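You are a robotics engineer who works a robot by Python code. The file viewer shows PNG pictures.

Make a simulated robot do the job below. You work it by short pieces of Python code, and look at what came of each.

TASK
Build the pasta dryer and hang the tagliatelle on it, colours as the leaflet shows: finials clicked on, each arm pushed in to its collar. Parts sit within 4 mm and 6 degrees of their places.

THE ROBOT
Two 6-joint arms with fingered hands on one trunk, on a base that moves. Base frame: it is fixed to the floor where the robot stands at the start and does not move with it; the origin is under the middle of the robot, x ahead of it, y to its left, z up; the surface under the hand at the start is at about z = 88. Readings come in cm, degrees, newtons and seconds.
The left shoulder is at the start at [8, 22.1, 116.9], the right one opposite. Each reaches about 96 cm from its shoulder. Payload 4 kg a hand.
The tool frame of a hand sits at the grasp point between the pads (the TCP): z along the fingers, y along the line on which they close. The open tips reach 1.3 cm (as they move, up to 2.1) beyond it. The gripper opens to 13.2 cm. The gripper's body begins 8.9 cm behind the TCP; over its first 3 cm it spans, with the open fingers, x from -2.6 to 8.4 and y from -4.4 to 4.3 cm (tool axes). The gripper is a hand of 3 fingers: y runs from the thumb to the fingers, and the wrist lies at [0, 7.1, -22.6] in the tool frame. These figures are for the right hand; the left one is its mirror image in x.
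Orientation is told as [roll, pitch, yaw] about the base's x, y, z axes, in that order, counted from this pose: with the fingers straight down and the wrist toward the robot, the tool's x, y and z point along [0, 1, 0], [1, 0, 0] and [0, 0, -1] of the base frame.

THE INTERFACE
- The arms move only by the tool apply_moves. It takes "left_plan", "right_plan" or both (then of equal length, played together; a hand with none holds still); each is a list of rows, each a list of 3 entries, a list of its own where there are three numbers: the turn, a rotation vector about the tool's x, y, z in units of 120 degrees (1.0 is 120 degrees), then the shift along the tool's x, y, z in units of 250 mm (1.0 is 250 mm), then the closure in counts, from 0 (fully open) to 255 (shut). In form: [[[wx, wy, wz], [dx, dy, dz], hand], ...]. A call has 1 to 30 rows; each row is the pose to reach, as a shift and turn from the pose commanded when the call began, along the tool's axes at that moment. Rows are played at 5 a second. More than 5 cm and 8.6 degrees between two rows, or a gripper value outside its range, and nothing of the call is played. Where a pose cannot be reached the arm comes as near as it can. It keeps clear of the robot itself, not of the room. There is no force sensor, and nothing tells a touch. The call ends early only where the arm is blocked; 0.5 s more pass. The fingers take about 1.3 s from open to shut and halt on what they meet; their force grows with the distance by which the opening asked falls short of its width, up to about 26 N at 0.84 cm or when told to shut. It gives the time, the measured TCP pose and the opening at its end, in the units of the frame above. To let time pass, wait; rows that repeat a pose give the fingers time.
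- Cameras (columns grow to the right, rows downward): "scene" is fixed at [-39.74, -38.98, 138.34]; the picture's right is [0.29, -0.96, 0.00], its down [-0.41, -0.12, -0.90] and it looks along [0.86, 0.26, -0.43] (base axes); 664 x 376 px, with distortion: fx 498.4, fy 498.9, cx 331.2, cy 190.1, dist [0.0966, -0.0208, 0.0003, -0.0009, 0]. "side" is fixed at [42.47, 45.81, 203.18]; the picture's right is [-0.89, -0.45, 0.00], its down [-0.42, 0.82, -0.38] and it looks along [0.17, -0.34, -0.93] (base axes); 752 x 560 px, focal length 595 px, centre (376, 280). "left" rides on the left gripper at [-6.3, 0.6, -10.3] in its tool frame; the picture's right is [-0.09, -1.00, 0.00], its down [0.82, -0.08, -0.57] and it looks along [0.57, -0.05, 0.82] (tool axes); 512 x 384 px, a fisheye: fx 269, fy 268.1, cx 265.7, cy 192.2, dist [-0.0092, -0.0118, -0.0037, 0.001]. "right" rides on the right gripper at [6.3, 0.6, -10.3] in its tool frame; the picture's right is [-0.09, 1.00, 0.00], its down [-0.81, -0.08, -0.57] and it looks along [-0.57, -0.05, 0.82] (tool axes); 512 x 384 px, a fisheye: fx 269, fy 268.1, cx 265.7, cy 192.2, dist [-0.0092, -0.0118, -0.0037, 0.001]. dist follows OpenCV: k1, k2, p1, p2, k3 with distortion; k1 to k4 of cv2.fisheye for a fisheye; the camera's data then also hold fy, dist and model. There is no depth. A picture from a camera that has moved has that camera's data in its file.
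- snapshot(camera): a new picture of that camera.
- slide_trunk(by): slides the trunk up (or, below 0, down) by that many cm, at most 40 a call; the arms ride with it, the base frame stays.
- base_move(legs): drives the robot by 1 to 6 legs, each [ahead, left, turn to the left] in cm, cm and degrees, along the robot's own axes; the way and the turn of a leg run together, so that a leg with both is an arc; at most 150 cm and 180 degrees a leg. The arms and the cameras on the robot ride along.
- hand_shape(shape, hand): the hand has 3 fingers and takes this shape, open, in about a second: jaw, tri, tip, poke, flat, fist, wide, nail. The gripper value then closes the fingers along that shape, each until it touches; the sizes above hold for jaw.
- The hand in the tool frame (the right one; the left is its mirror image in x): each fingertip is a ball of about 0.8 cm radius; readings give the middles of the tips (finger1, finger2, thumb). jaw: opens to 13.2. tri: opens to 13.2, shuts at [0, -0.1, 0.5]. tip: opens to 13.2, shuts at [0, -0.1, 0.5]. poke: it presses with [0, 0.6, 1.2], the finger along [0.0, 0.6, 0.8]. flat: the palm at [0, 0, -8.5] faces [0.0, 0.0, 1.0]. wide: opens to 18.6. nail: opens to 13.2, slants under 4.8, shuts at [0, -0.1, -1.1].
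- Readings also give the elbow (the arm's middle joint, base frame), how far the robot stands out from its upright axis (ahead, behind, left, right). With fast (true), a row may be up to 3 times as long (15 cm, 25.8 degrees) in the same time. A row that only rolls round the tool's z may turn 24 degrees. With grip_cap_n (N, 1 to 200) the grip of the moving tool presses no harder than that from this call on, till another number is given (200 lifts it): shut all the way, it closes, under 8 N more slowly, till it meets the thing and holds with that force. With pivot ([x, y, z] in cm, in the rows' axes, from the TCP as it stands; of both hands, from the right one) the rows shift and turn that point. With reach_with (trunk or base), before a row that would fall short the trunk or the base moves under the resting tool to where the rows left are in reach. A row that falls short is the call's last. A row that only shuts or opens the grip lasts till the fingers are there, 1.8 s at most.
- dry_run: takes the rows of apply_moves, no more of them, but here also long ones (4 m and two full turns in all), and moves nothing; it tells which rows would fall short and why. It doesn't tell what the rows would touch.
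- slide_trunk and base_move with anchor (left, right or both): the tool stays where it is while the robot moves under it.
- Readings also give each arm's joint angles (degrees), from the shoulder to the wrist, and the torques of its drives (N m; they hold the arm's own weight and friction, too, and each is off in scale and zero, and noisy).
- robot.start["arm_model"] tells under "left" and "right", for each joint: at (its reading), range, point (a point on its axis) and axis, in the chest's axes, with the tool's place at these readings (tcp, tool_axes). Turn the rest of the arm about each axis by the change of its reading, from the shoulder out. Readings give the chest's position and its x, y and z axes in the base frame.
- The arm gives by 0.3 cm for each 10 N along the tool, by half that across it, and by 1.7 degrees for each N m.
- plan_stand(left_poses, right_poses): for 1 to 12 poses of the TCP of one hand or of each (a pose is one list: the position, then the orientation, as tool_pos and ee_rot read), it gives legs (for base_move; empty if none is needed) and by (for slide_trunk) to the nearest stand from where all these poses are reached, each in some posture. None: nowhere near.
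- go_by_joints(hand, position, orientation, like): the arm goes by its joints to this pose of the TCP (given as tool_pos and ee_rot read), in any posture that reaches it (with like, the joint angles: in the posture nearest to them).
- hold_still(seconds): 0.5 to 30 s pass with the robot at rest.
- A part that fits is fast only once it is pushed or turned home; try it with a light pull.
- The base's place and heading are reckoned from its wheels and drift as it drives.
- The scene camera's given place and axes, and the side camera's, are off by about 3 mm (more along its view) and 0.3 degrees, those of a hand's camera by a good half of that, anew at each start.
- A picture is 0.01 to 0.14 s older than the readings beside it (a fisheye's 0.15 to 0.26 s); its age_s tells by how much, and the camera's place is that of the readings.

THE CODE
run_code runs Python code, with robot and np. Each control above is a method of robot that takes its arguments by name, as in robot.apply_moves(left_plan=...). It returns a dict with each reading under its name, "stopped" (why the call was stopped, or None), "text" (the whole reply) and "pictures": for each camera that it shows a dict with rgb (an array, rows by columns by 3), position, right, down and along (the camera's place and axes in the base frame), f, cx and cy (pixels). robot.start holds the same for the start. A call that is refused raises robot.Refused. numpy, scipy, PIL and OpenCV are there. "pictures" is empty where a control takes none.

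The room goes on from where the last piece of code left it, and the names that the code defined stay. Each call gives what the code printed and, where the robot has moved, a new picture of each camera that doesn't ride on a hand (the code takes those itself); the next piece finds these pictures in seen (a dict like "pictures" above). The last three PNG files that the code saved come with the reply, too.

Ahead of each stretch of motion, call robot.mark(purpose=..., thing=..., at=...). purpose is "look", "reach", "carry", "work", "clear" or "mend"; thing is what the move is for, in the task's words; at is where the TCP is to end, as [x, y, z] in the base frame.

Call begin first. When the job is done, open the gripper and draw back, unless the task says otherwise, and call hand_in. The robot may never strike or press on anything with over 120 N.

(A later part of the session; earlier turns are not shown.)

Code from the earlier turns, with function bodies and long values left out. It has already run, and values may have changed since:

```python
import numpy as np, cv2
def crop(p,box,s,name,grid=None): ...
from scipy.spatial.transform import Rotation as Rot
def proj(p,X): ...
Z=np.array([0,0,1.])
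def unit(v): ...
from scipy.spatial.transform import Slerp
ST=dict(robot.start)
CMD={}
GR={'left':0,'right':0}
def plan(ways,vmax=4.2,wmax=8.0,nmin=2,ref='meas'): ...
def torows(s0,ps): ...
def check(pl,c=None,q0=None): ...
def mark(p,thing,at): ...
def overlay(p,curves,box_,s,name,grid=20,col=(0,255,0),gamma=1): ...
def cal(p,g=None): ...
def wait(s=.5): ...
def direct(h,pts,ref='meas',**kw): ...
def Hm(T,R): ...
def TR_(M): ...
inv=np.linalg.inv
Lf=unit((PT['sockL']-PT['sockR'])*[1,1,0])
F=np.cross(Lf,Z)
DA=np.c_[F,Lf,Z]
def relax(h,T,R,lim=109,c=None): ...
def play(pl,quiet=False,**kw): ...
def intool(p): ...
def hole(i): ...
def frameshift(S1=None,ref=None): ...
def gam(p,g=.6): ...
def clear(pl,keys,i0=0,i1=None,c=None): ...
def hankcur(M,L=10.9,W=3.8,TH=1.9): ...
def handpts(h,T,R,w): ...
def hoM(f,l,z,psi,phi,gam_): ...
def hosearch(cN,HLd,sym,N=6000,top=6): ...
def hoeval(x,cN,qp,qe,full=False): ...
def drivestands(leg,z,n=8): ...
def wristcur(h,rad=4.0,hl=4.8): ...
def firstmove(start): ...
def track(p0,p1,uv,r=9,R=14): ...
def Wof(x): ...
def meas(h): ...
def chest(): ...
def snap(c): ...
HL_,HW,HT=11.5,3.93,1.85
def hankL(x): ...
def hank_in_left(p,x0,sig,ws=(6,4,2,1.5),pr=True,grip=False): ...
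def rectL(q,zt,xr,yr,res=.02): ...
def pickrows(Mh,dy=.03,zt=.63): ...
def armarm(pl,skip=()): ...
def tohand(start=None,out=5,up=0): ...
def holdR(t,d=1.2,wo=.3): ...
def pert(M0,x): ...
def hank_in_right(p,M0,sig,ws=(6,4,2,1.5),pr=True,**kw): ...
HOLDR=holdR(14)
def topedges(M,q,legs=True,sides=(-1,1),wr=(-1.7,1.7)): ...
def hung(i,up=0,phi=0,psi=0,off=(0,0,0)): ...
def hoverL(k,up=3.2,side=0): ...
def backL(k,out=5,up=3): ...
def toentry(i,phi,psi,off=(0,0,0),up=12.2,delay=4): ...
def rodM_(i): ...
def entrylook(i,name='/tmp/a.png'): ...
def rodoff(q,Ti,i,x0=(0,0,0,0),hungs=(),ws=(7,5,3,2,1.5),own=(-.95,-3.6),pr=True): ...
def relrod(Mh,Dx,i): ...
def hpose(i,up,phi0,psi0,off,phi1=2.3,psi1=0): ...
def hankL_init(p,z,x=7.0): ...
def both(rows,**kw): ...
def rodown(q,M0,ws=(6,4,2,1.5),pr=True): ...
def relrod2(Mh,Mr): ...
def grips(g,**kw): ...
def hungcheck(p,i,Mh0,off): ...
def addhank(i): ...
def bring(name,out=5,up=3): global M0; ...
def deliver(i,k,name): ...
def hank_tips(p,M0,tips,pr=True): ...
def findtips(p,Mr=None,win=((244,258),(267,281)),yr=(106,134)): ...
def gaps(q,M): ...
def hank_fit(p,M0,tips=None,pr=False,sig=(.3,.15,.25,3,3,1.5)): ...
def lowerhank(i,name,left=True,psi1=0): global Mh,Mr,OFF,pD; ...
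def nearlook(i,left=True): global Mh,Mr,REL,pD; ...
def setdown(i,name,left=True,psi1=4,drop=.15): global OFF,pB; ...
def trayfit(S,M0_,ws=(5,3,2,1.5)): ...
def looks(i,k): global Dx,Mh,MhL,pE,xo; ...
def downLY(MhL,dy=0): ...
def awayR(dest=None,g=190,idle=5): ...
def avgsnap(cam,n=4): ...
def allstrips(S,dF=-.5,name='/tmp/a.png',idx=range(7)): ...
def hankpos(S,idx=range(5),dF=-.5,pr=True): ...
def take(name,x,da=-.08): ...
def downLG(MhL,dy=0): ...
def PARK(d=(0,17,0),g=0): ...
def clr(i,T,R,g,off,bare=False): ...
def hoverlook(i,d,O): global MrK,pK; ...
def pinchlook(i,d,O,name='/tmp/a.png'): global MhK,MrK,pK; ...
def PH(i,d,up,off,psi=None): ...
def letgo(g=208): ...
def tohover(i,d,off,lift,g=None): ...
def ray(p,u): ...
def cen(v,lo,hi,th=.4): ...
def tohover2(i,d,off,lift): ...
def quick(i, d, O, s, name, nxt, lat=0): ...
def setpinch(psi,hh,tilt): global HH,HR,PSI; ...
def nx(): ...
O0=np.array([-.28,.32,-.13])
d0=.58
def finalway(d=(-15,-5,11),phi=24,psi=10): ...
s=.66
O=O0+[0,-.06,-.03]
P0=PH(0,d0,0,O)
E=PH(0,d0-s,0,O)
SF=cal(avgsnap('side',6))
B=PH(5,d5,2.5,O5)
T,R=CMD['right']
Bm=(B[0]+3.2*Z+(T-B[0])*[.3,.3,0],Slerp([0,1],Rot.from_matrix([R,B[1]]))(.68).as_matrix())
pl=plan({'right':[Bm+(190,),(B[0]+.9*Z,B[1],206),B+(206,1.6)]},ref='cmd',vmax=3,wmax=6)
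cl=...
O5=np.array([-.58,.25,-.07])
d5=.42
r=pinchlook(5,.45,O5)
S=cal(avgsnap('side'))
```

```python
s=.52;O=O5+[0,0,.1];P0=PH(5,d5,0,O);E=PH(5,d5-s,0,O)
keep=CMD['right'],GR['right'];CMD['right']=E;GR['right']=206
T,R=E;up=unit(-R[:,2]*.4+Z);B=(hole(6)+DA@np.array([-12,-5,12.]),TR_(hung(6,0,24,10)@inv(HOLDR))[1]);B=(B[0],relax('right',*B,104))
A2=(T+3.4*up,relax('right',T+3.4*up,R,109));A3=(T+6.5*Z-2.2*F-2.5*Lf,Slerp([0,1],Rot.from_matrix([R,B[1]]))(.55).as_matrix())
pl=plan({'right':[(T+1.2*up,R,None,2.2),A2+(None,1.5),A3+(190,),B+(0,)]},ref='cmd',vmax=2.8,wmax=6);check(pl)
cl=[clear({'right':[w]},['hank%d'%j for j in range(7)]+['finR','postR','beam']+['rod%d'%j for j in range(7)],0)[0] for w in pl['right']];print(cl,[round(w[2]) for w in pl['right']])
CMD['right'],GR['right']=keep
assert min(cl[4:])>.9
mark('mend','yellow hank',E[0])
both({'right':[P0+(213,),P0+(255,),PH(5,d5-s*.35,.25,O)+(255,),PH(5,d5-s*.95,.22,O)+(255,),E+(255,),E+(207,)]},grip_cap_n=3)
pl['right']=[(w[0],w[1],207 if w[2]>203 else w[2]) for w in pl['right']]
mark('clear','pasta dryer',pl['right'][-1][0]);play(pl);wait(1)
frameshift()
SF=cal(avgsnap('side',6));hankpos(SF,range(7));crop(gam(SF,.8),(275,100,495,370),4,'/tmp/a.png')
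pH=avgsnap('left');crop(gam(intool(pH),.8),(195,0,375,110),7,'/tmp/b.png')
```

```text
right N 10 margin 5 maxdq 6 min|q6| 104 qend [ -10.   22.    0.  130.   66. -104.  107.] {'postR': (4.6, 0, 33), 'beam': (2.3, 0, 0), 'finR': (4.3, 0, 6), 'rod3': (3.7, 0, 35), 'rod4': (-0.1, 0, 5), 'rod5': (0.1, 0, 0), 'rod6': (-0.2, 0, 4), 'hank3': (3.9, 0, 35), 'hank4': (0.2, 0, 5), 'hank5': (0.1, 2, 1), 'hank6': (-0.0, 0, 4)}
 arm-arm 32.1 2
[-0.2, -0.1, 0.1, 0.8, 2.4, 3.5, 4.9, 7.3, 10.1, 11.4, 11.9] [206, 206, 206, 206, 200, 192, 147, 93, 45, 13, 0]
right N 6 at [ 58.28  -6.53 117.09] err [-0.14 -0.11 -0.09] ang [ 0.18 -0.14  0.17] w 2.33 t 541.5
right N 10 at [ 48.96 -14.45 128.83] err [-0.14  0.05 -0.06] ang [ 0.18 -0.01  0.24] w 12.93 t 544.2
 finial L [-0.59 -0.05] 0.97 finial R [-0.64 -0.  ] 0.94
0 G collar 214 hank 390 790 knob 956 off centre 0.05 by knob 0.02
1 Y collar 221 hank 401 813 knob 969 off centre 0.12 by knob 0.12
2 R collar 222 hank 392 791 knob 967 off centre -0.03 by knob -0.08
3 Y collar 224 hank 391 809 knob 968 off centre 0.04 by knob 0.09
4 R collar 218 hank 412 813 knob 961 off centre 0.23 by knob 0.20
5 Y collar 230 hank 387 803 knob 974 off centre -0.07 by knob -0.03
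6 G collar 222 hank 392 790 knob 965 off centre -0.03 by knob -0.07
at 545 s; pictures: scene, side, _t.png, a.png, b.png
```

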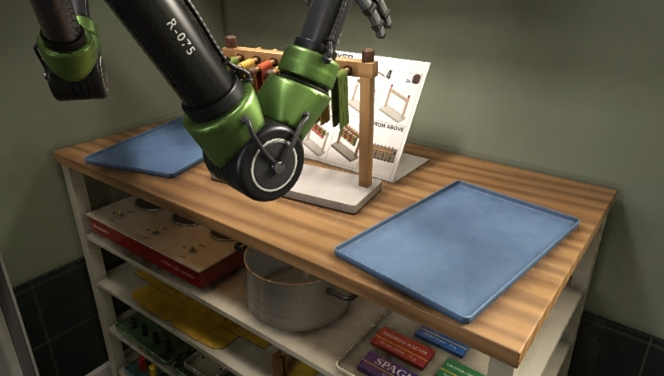

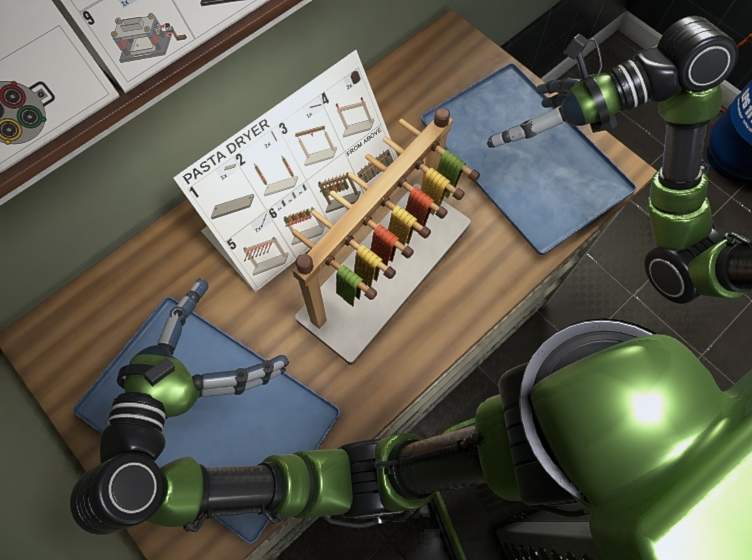

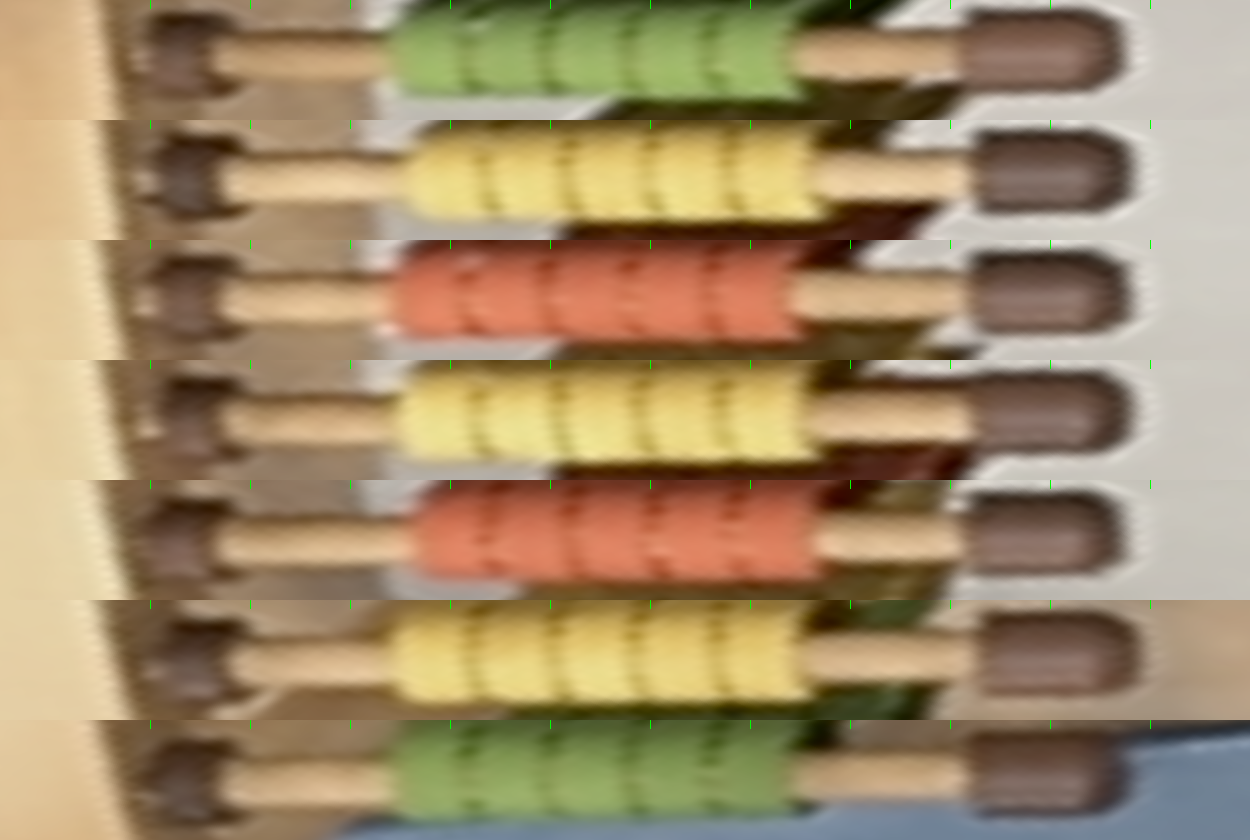

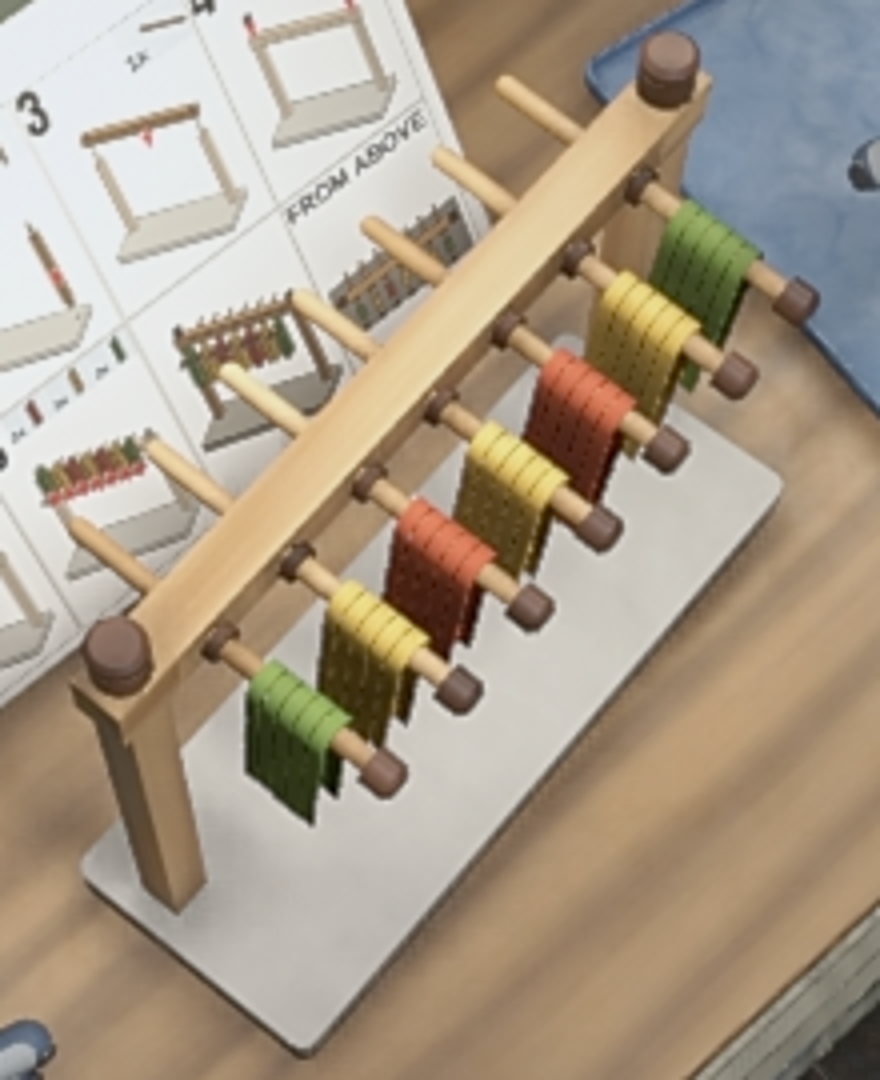

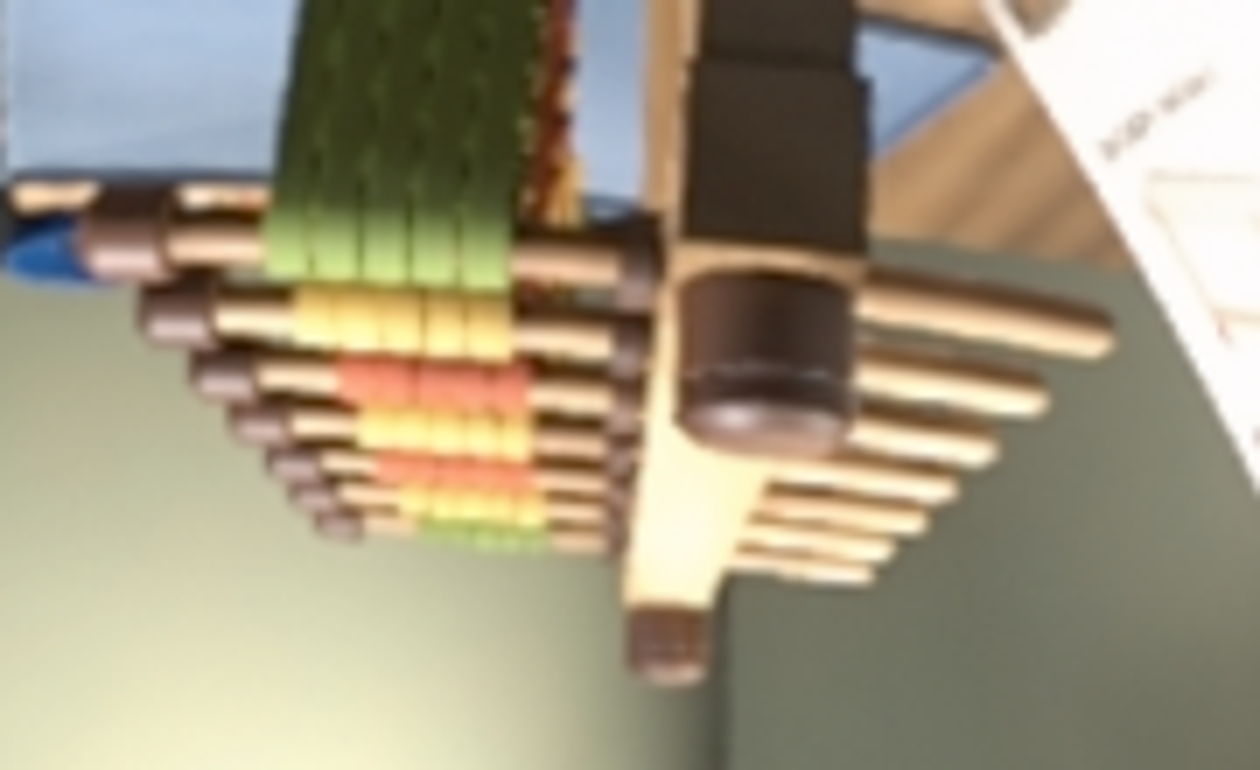

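```python
wait(3)
S2=cal(avgsnap('side',6));hankpos(S2,range(7));frameshift()
print('largest picture change',np.abs(S2['rgb'][140:330,280:480].astype(int)-SF['rgb'][140:330,280:480]).max())
pR=avgsnap('right');qR=intool(pR);Ti=inv(Hm(*CMD['right']))
cur=[];curR=[]
for i in range(7):
    M=hung(i,-.2,3.3,0,[-.62,0,0]);cur+=hankcur(M,11.3,HW,HT);curR+=hankcur(Ti@hung(i,-.2,3.3,0,[-.62,.2,-.15]),11.3,HW,HT)
overlay(gam(S2,.8),cur,(325,140,485,315),6,'/tmp/a.png')
u=proj(qR,np.vstack(curR));print(u.min(0),u.max(0))
b=(max(0,int(u[:,0].min())-20),max(0,int(u[:,1].min())-25),min(512,int(u[:,0].max())+30),min(384,int(u[:,1].max())+25))
overlay(gam(qR,.8),curR,b,5,'/tmp/b.png')
print(ST['left_width'],ST['right_width'],ST['clock'])
```

```text
0 G collar 214 hank 389 790 knob 956 off centre 0.04 by knob 0.02
1 Y collar 221 hank 405 814 knob 969 off centre 0.14 by knob 0.13
2 R collar 222 hank 392 790 knob 967 off centre -0.04 by knob -0.09
3 Y collar 224 hank 389 809 knob 968 off centre 0.03 by knob 0.09
4 R collar 218 hank 412 813 knob 960 off centre 0.23 by knob 0.21
5 Y collar 230 hank 388 803 knob 974 off centre -0.07 by knob -0.03
6 G collar 222 hank 393 790 knob 965 off centre -0.02 by knob -0.07
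 finial L [-0.59 -0.05] 0.97 finial R [-0.64 -0.  ] 0.94
largest picture change 2
[ 79.16 112.03] [282.74 192.06]
13.22 13.11 548.2
at 548 s; pictures: scene, side, _t.png, a.png, b.png
```

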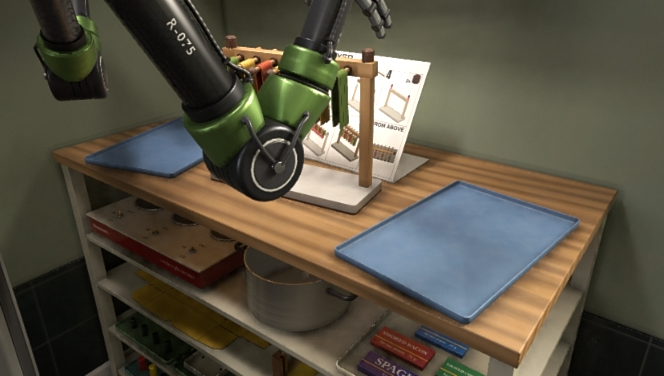

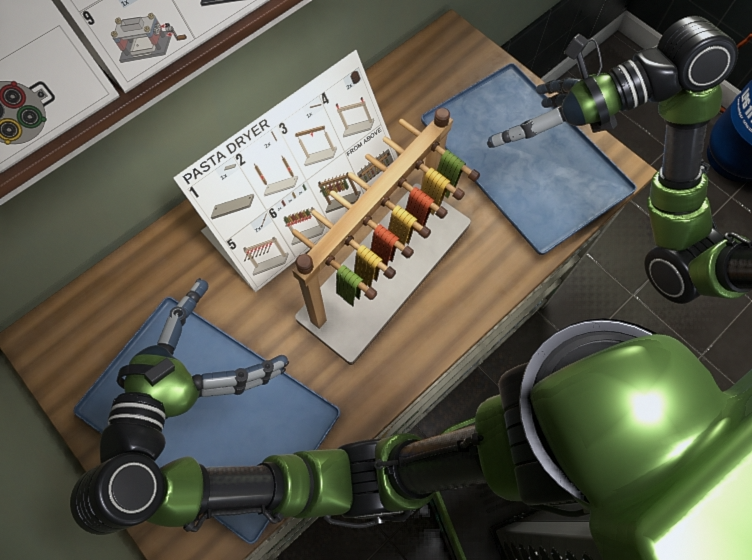

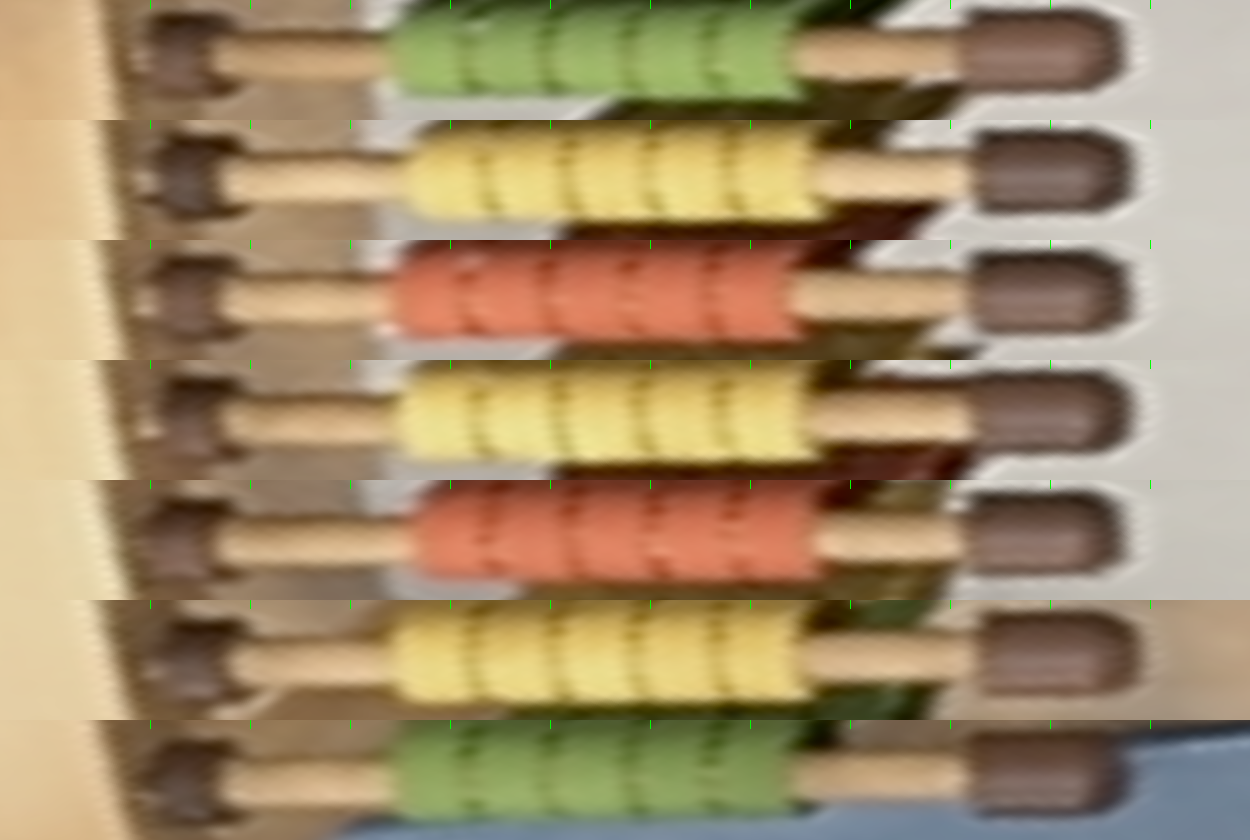

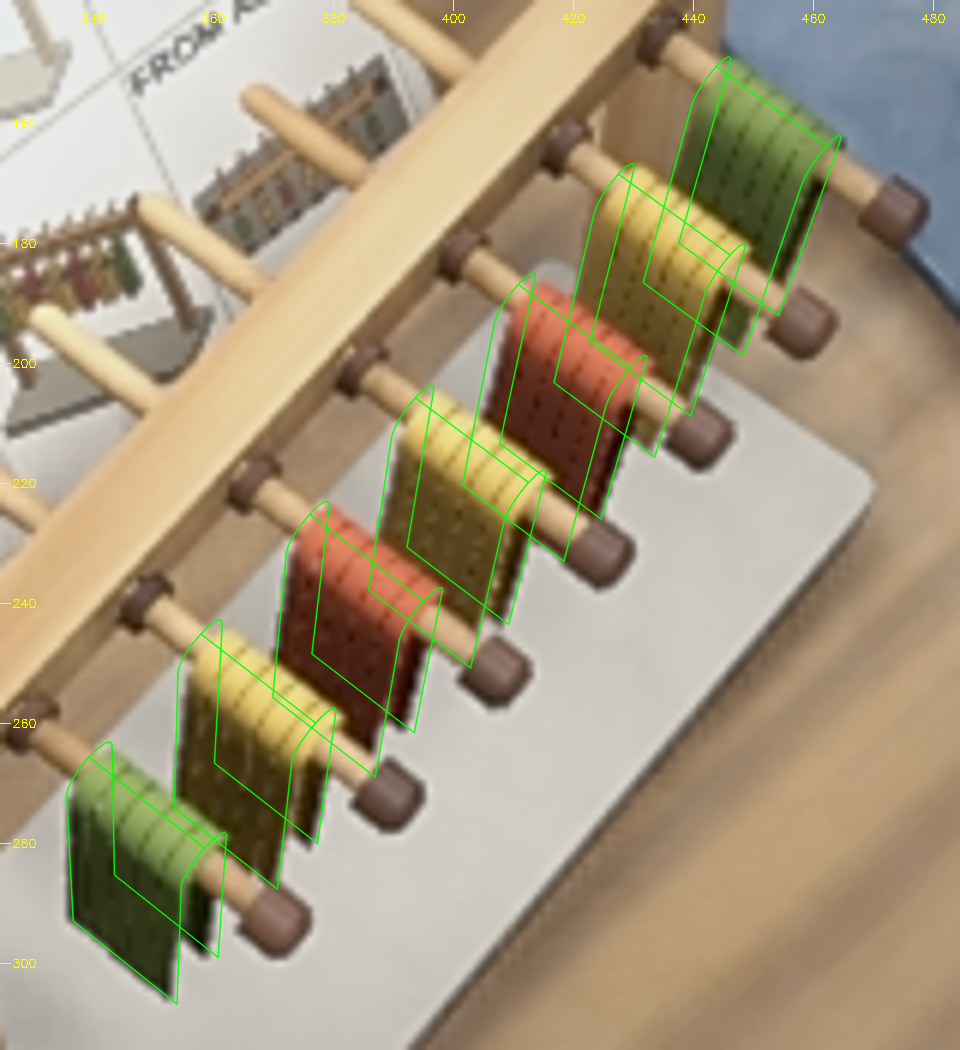

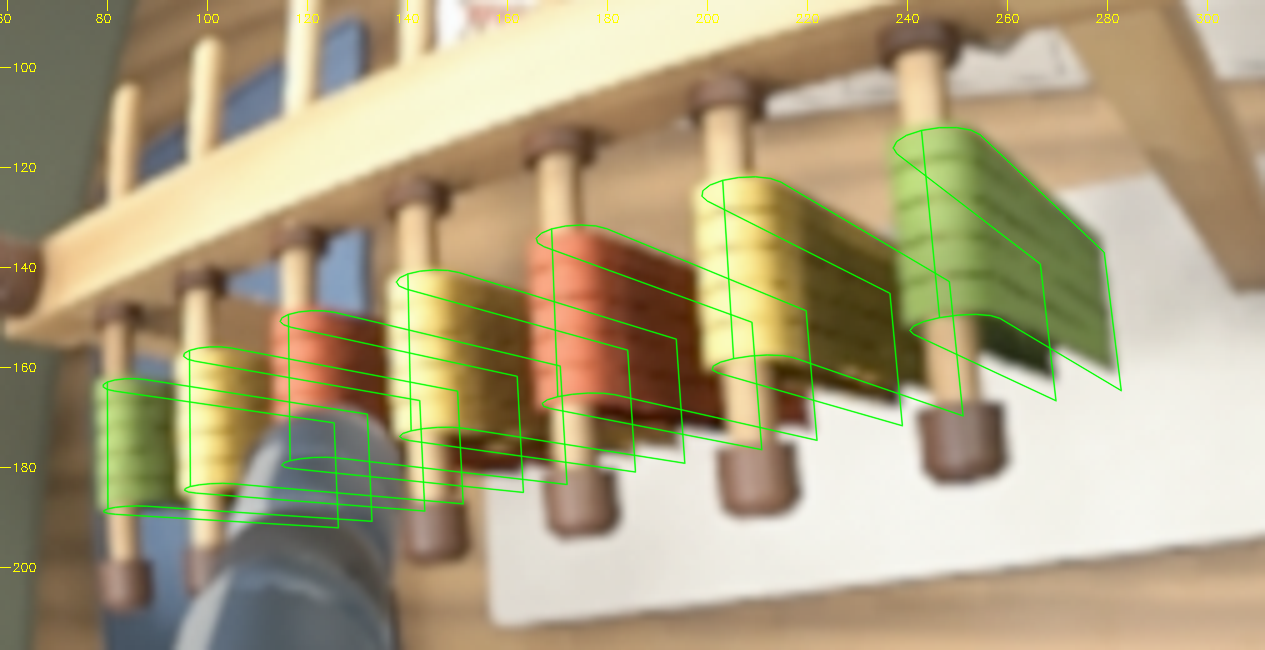

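Request:
hand_in()

```text
Handed in.
```

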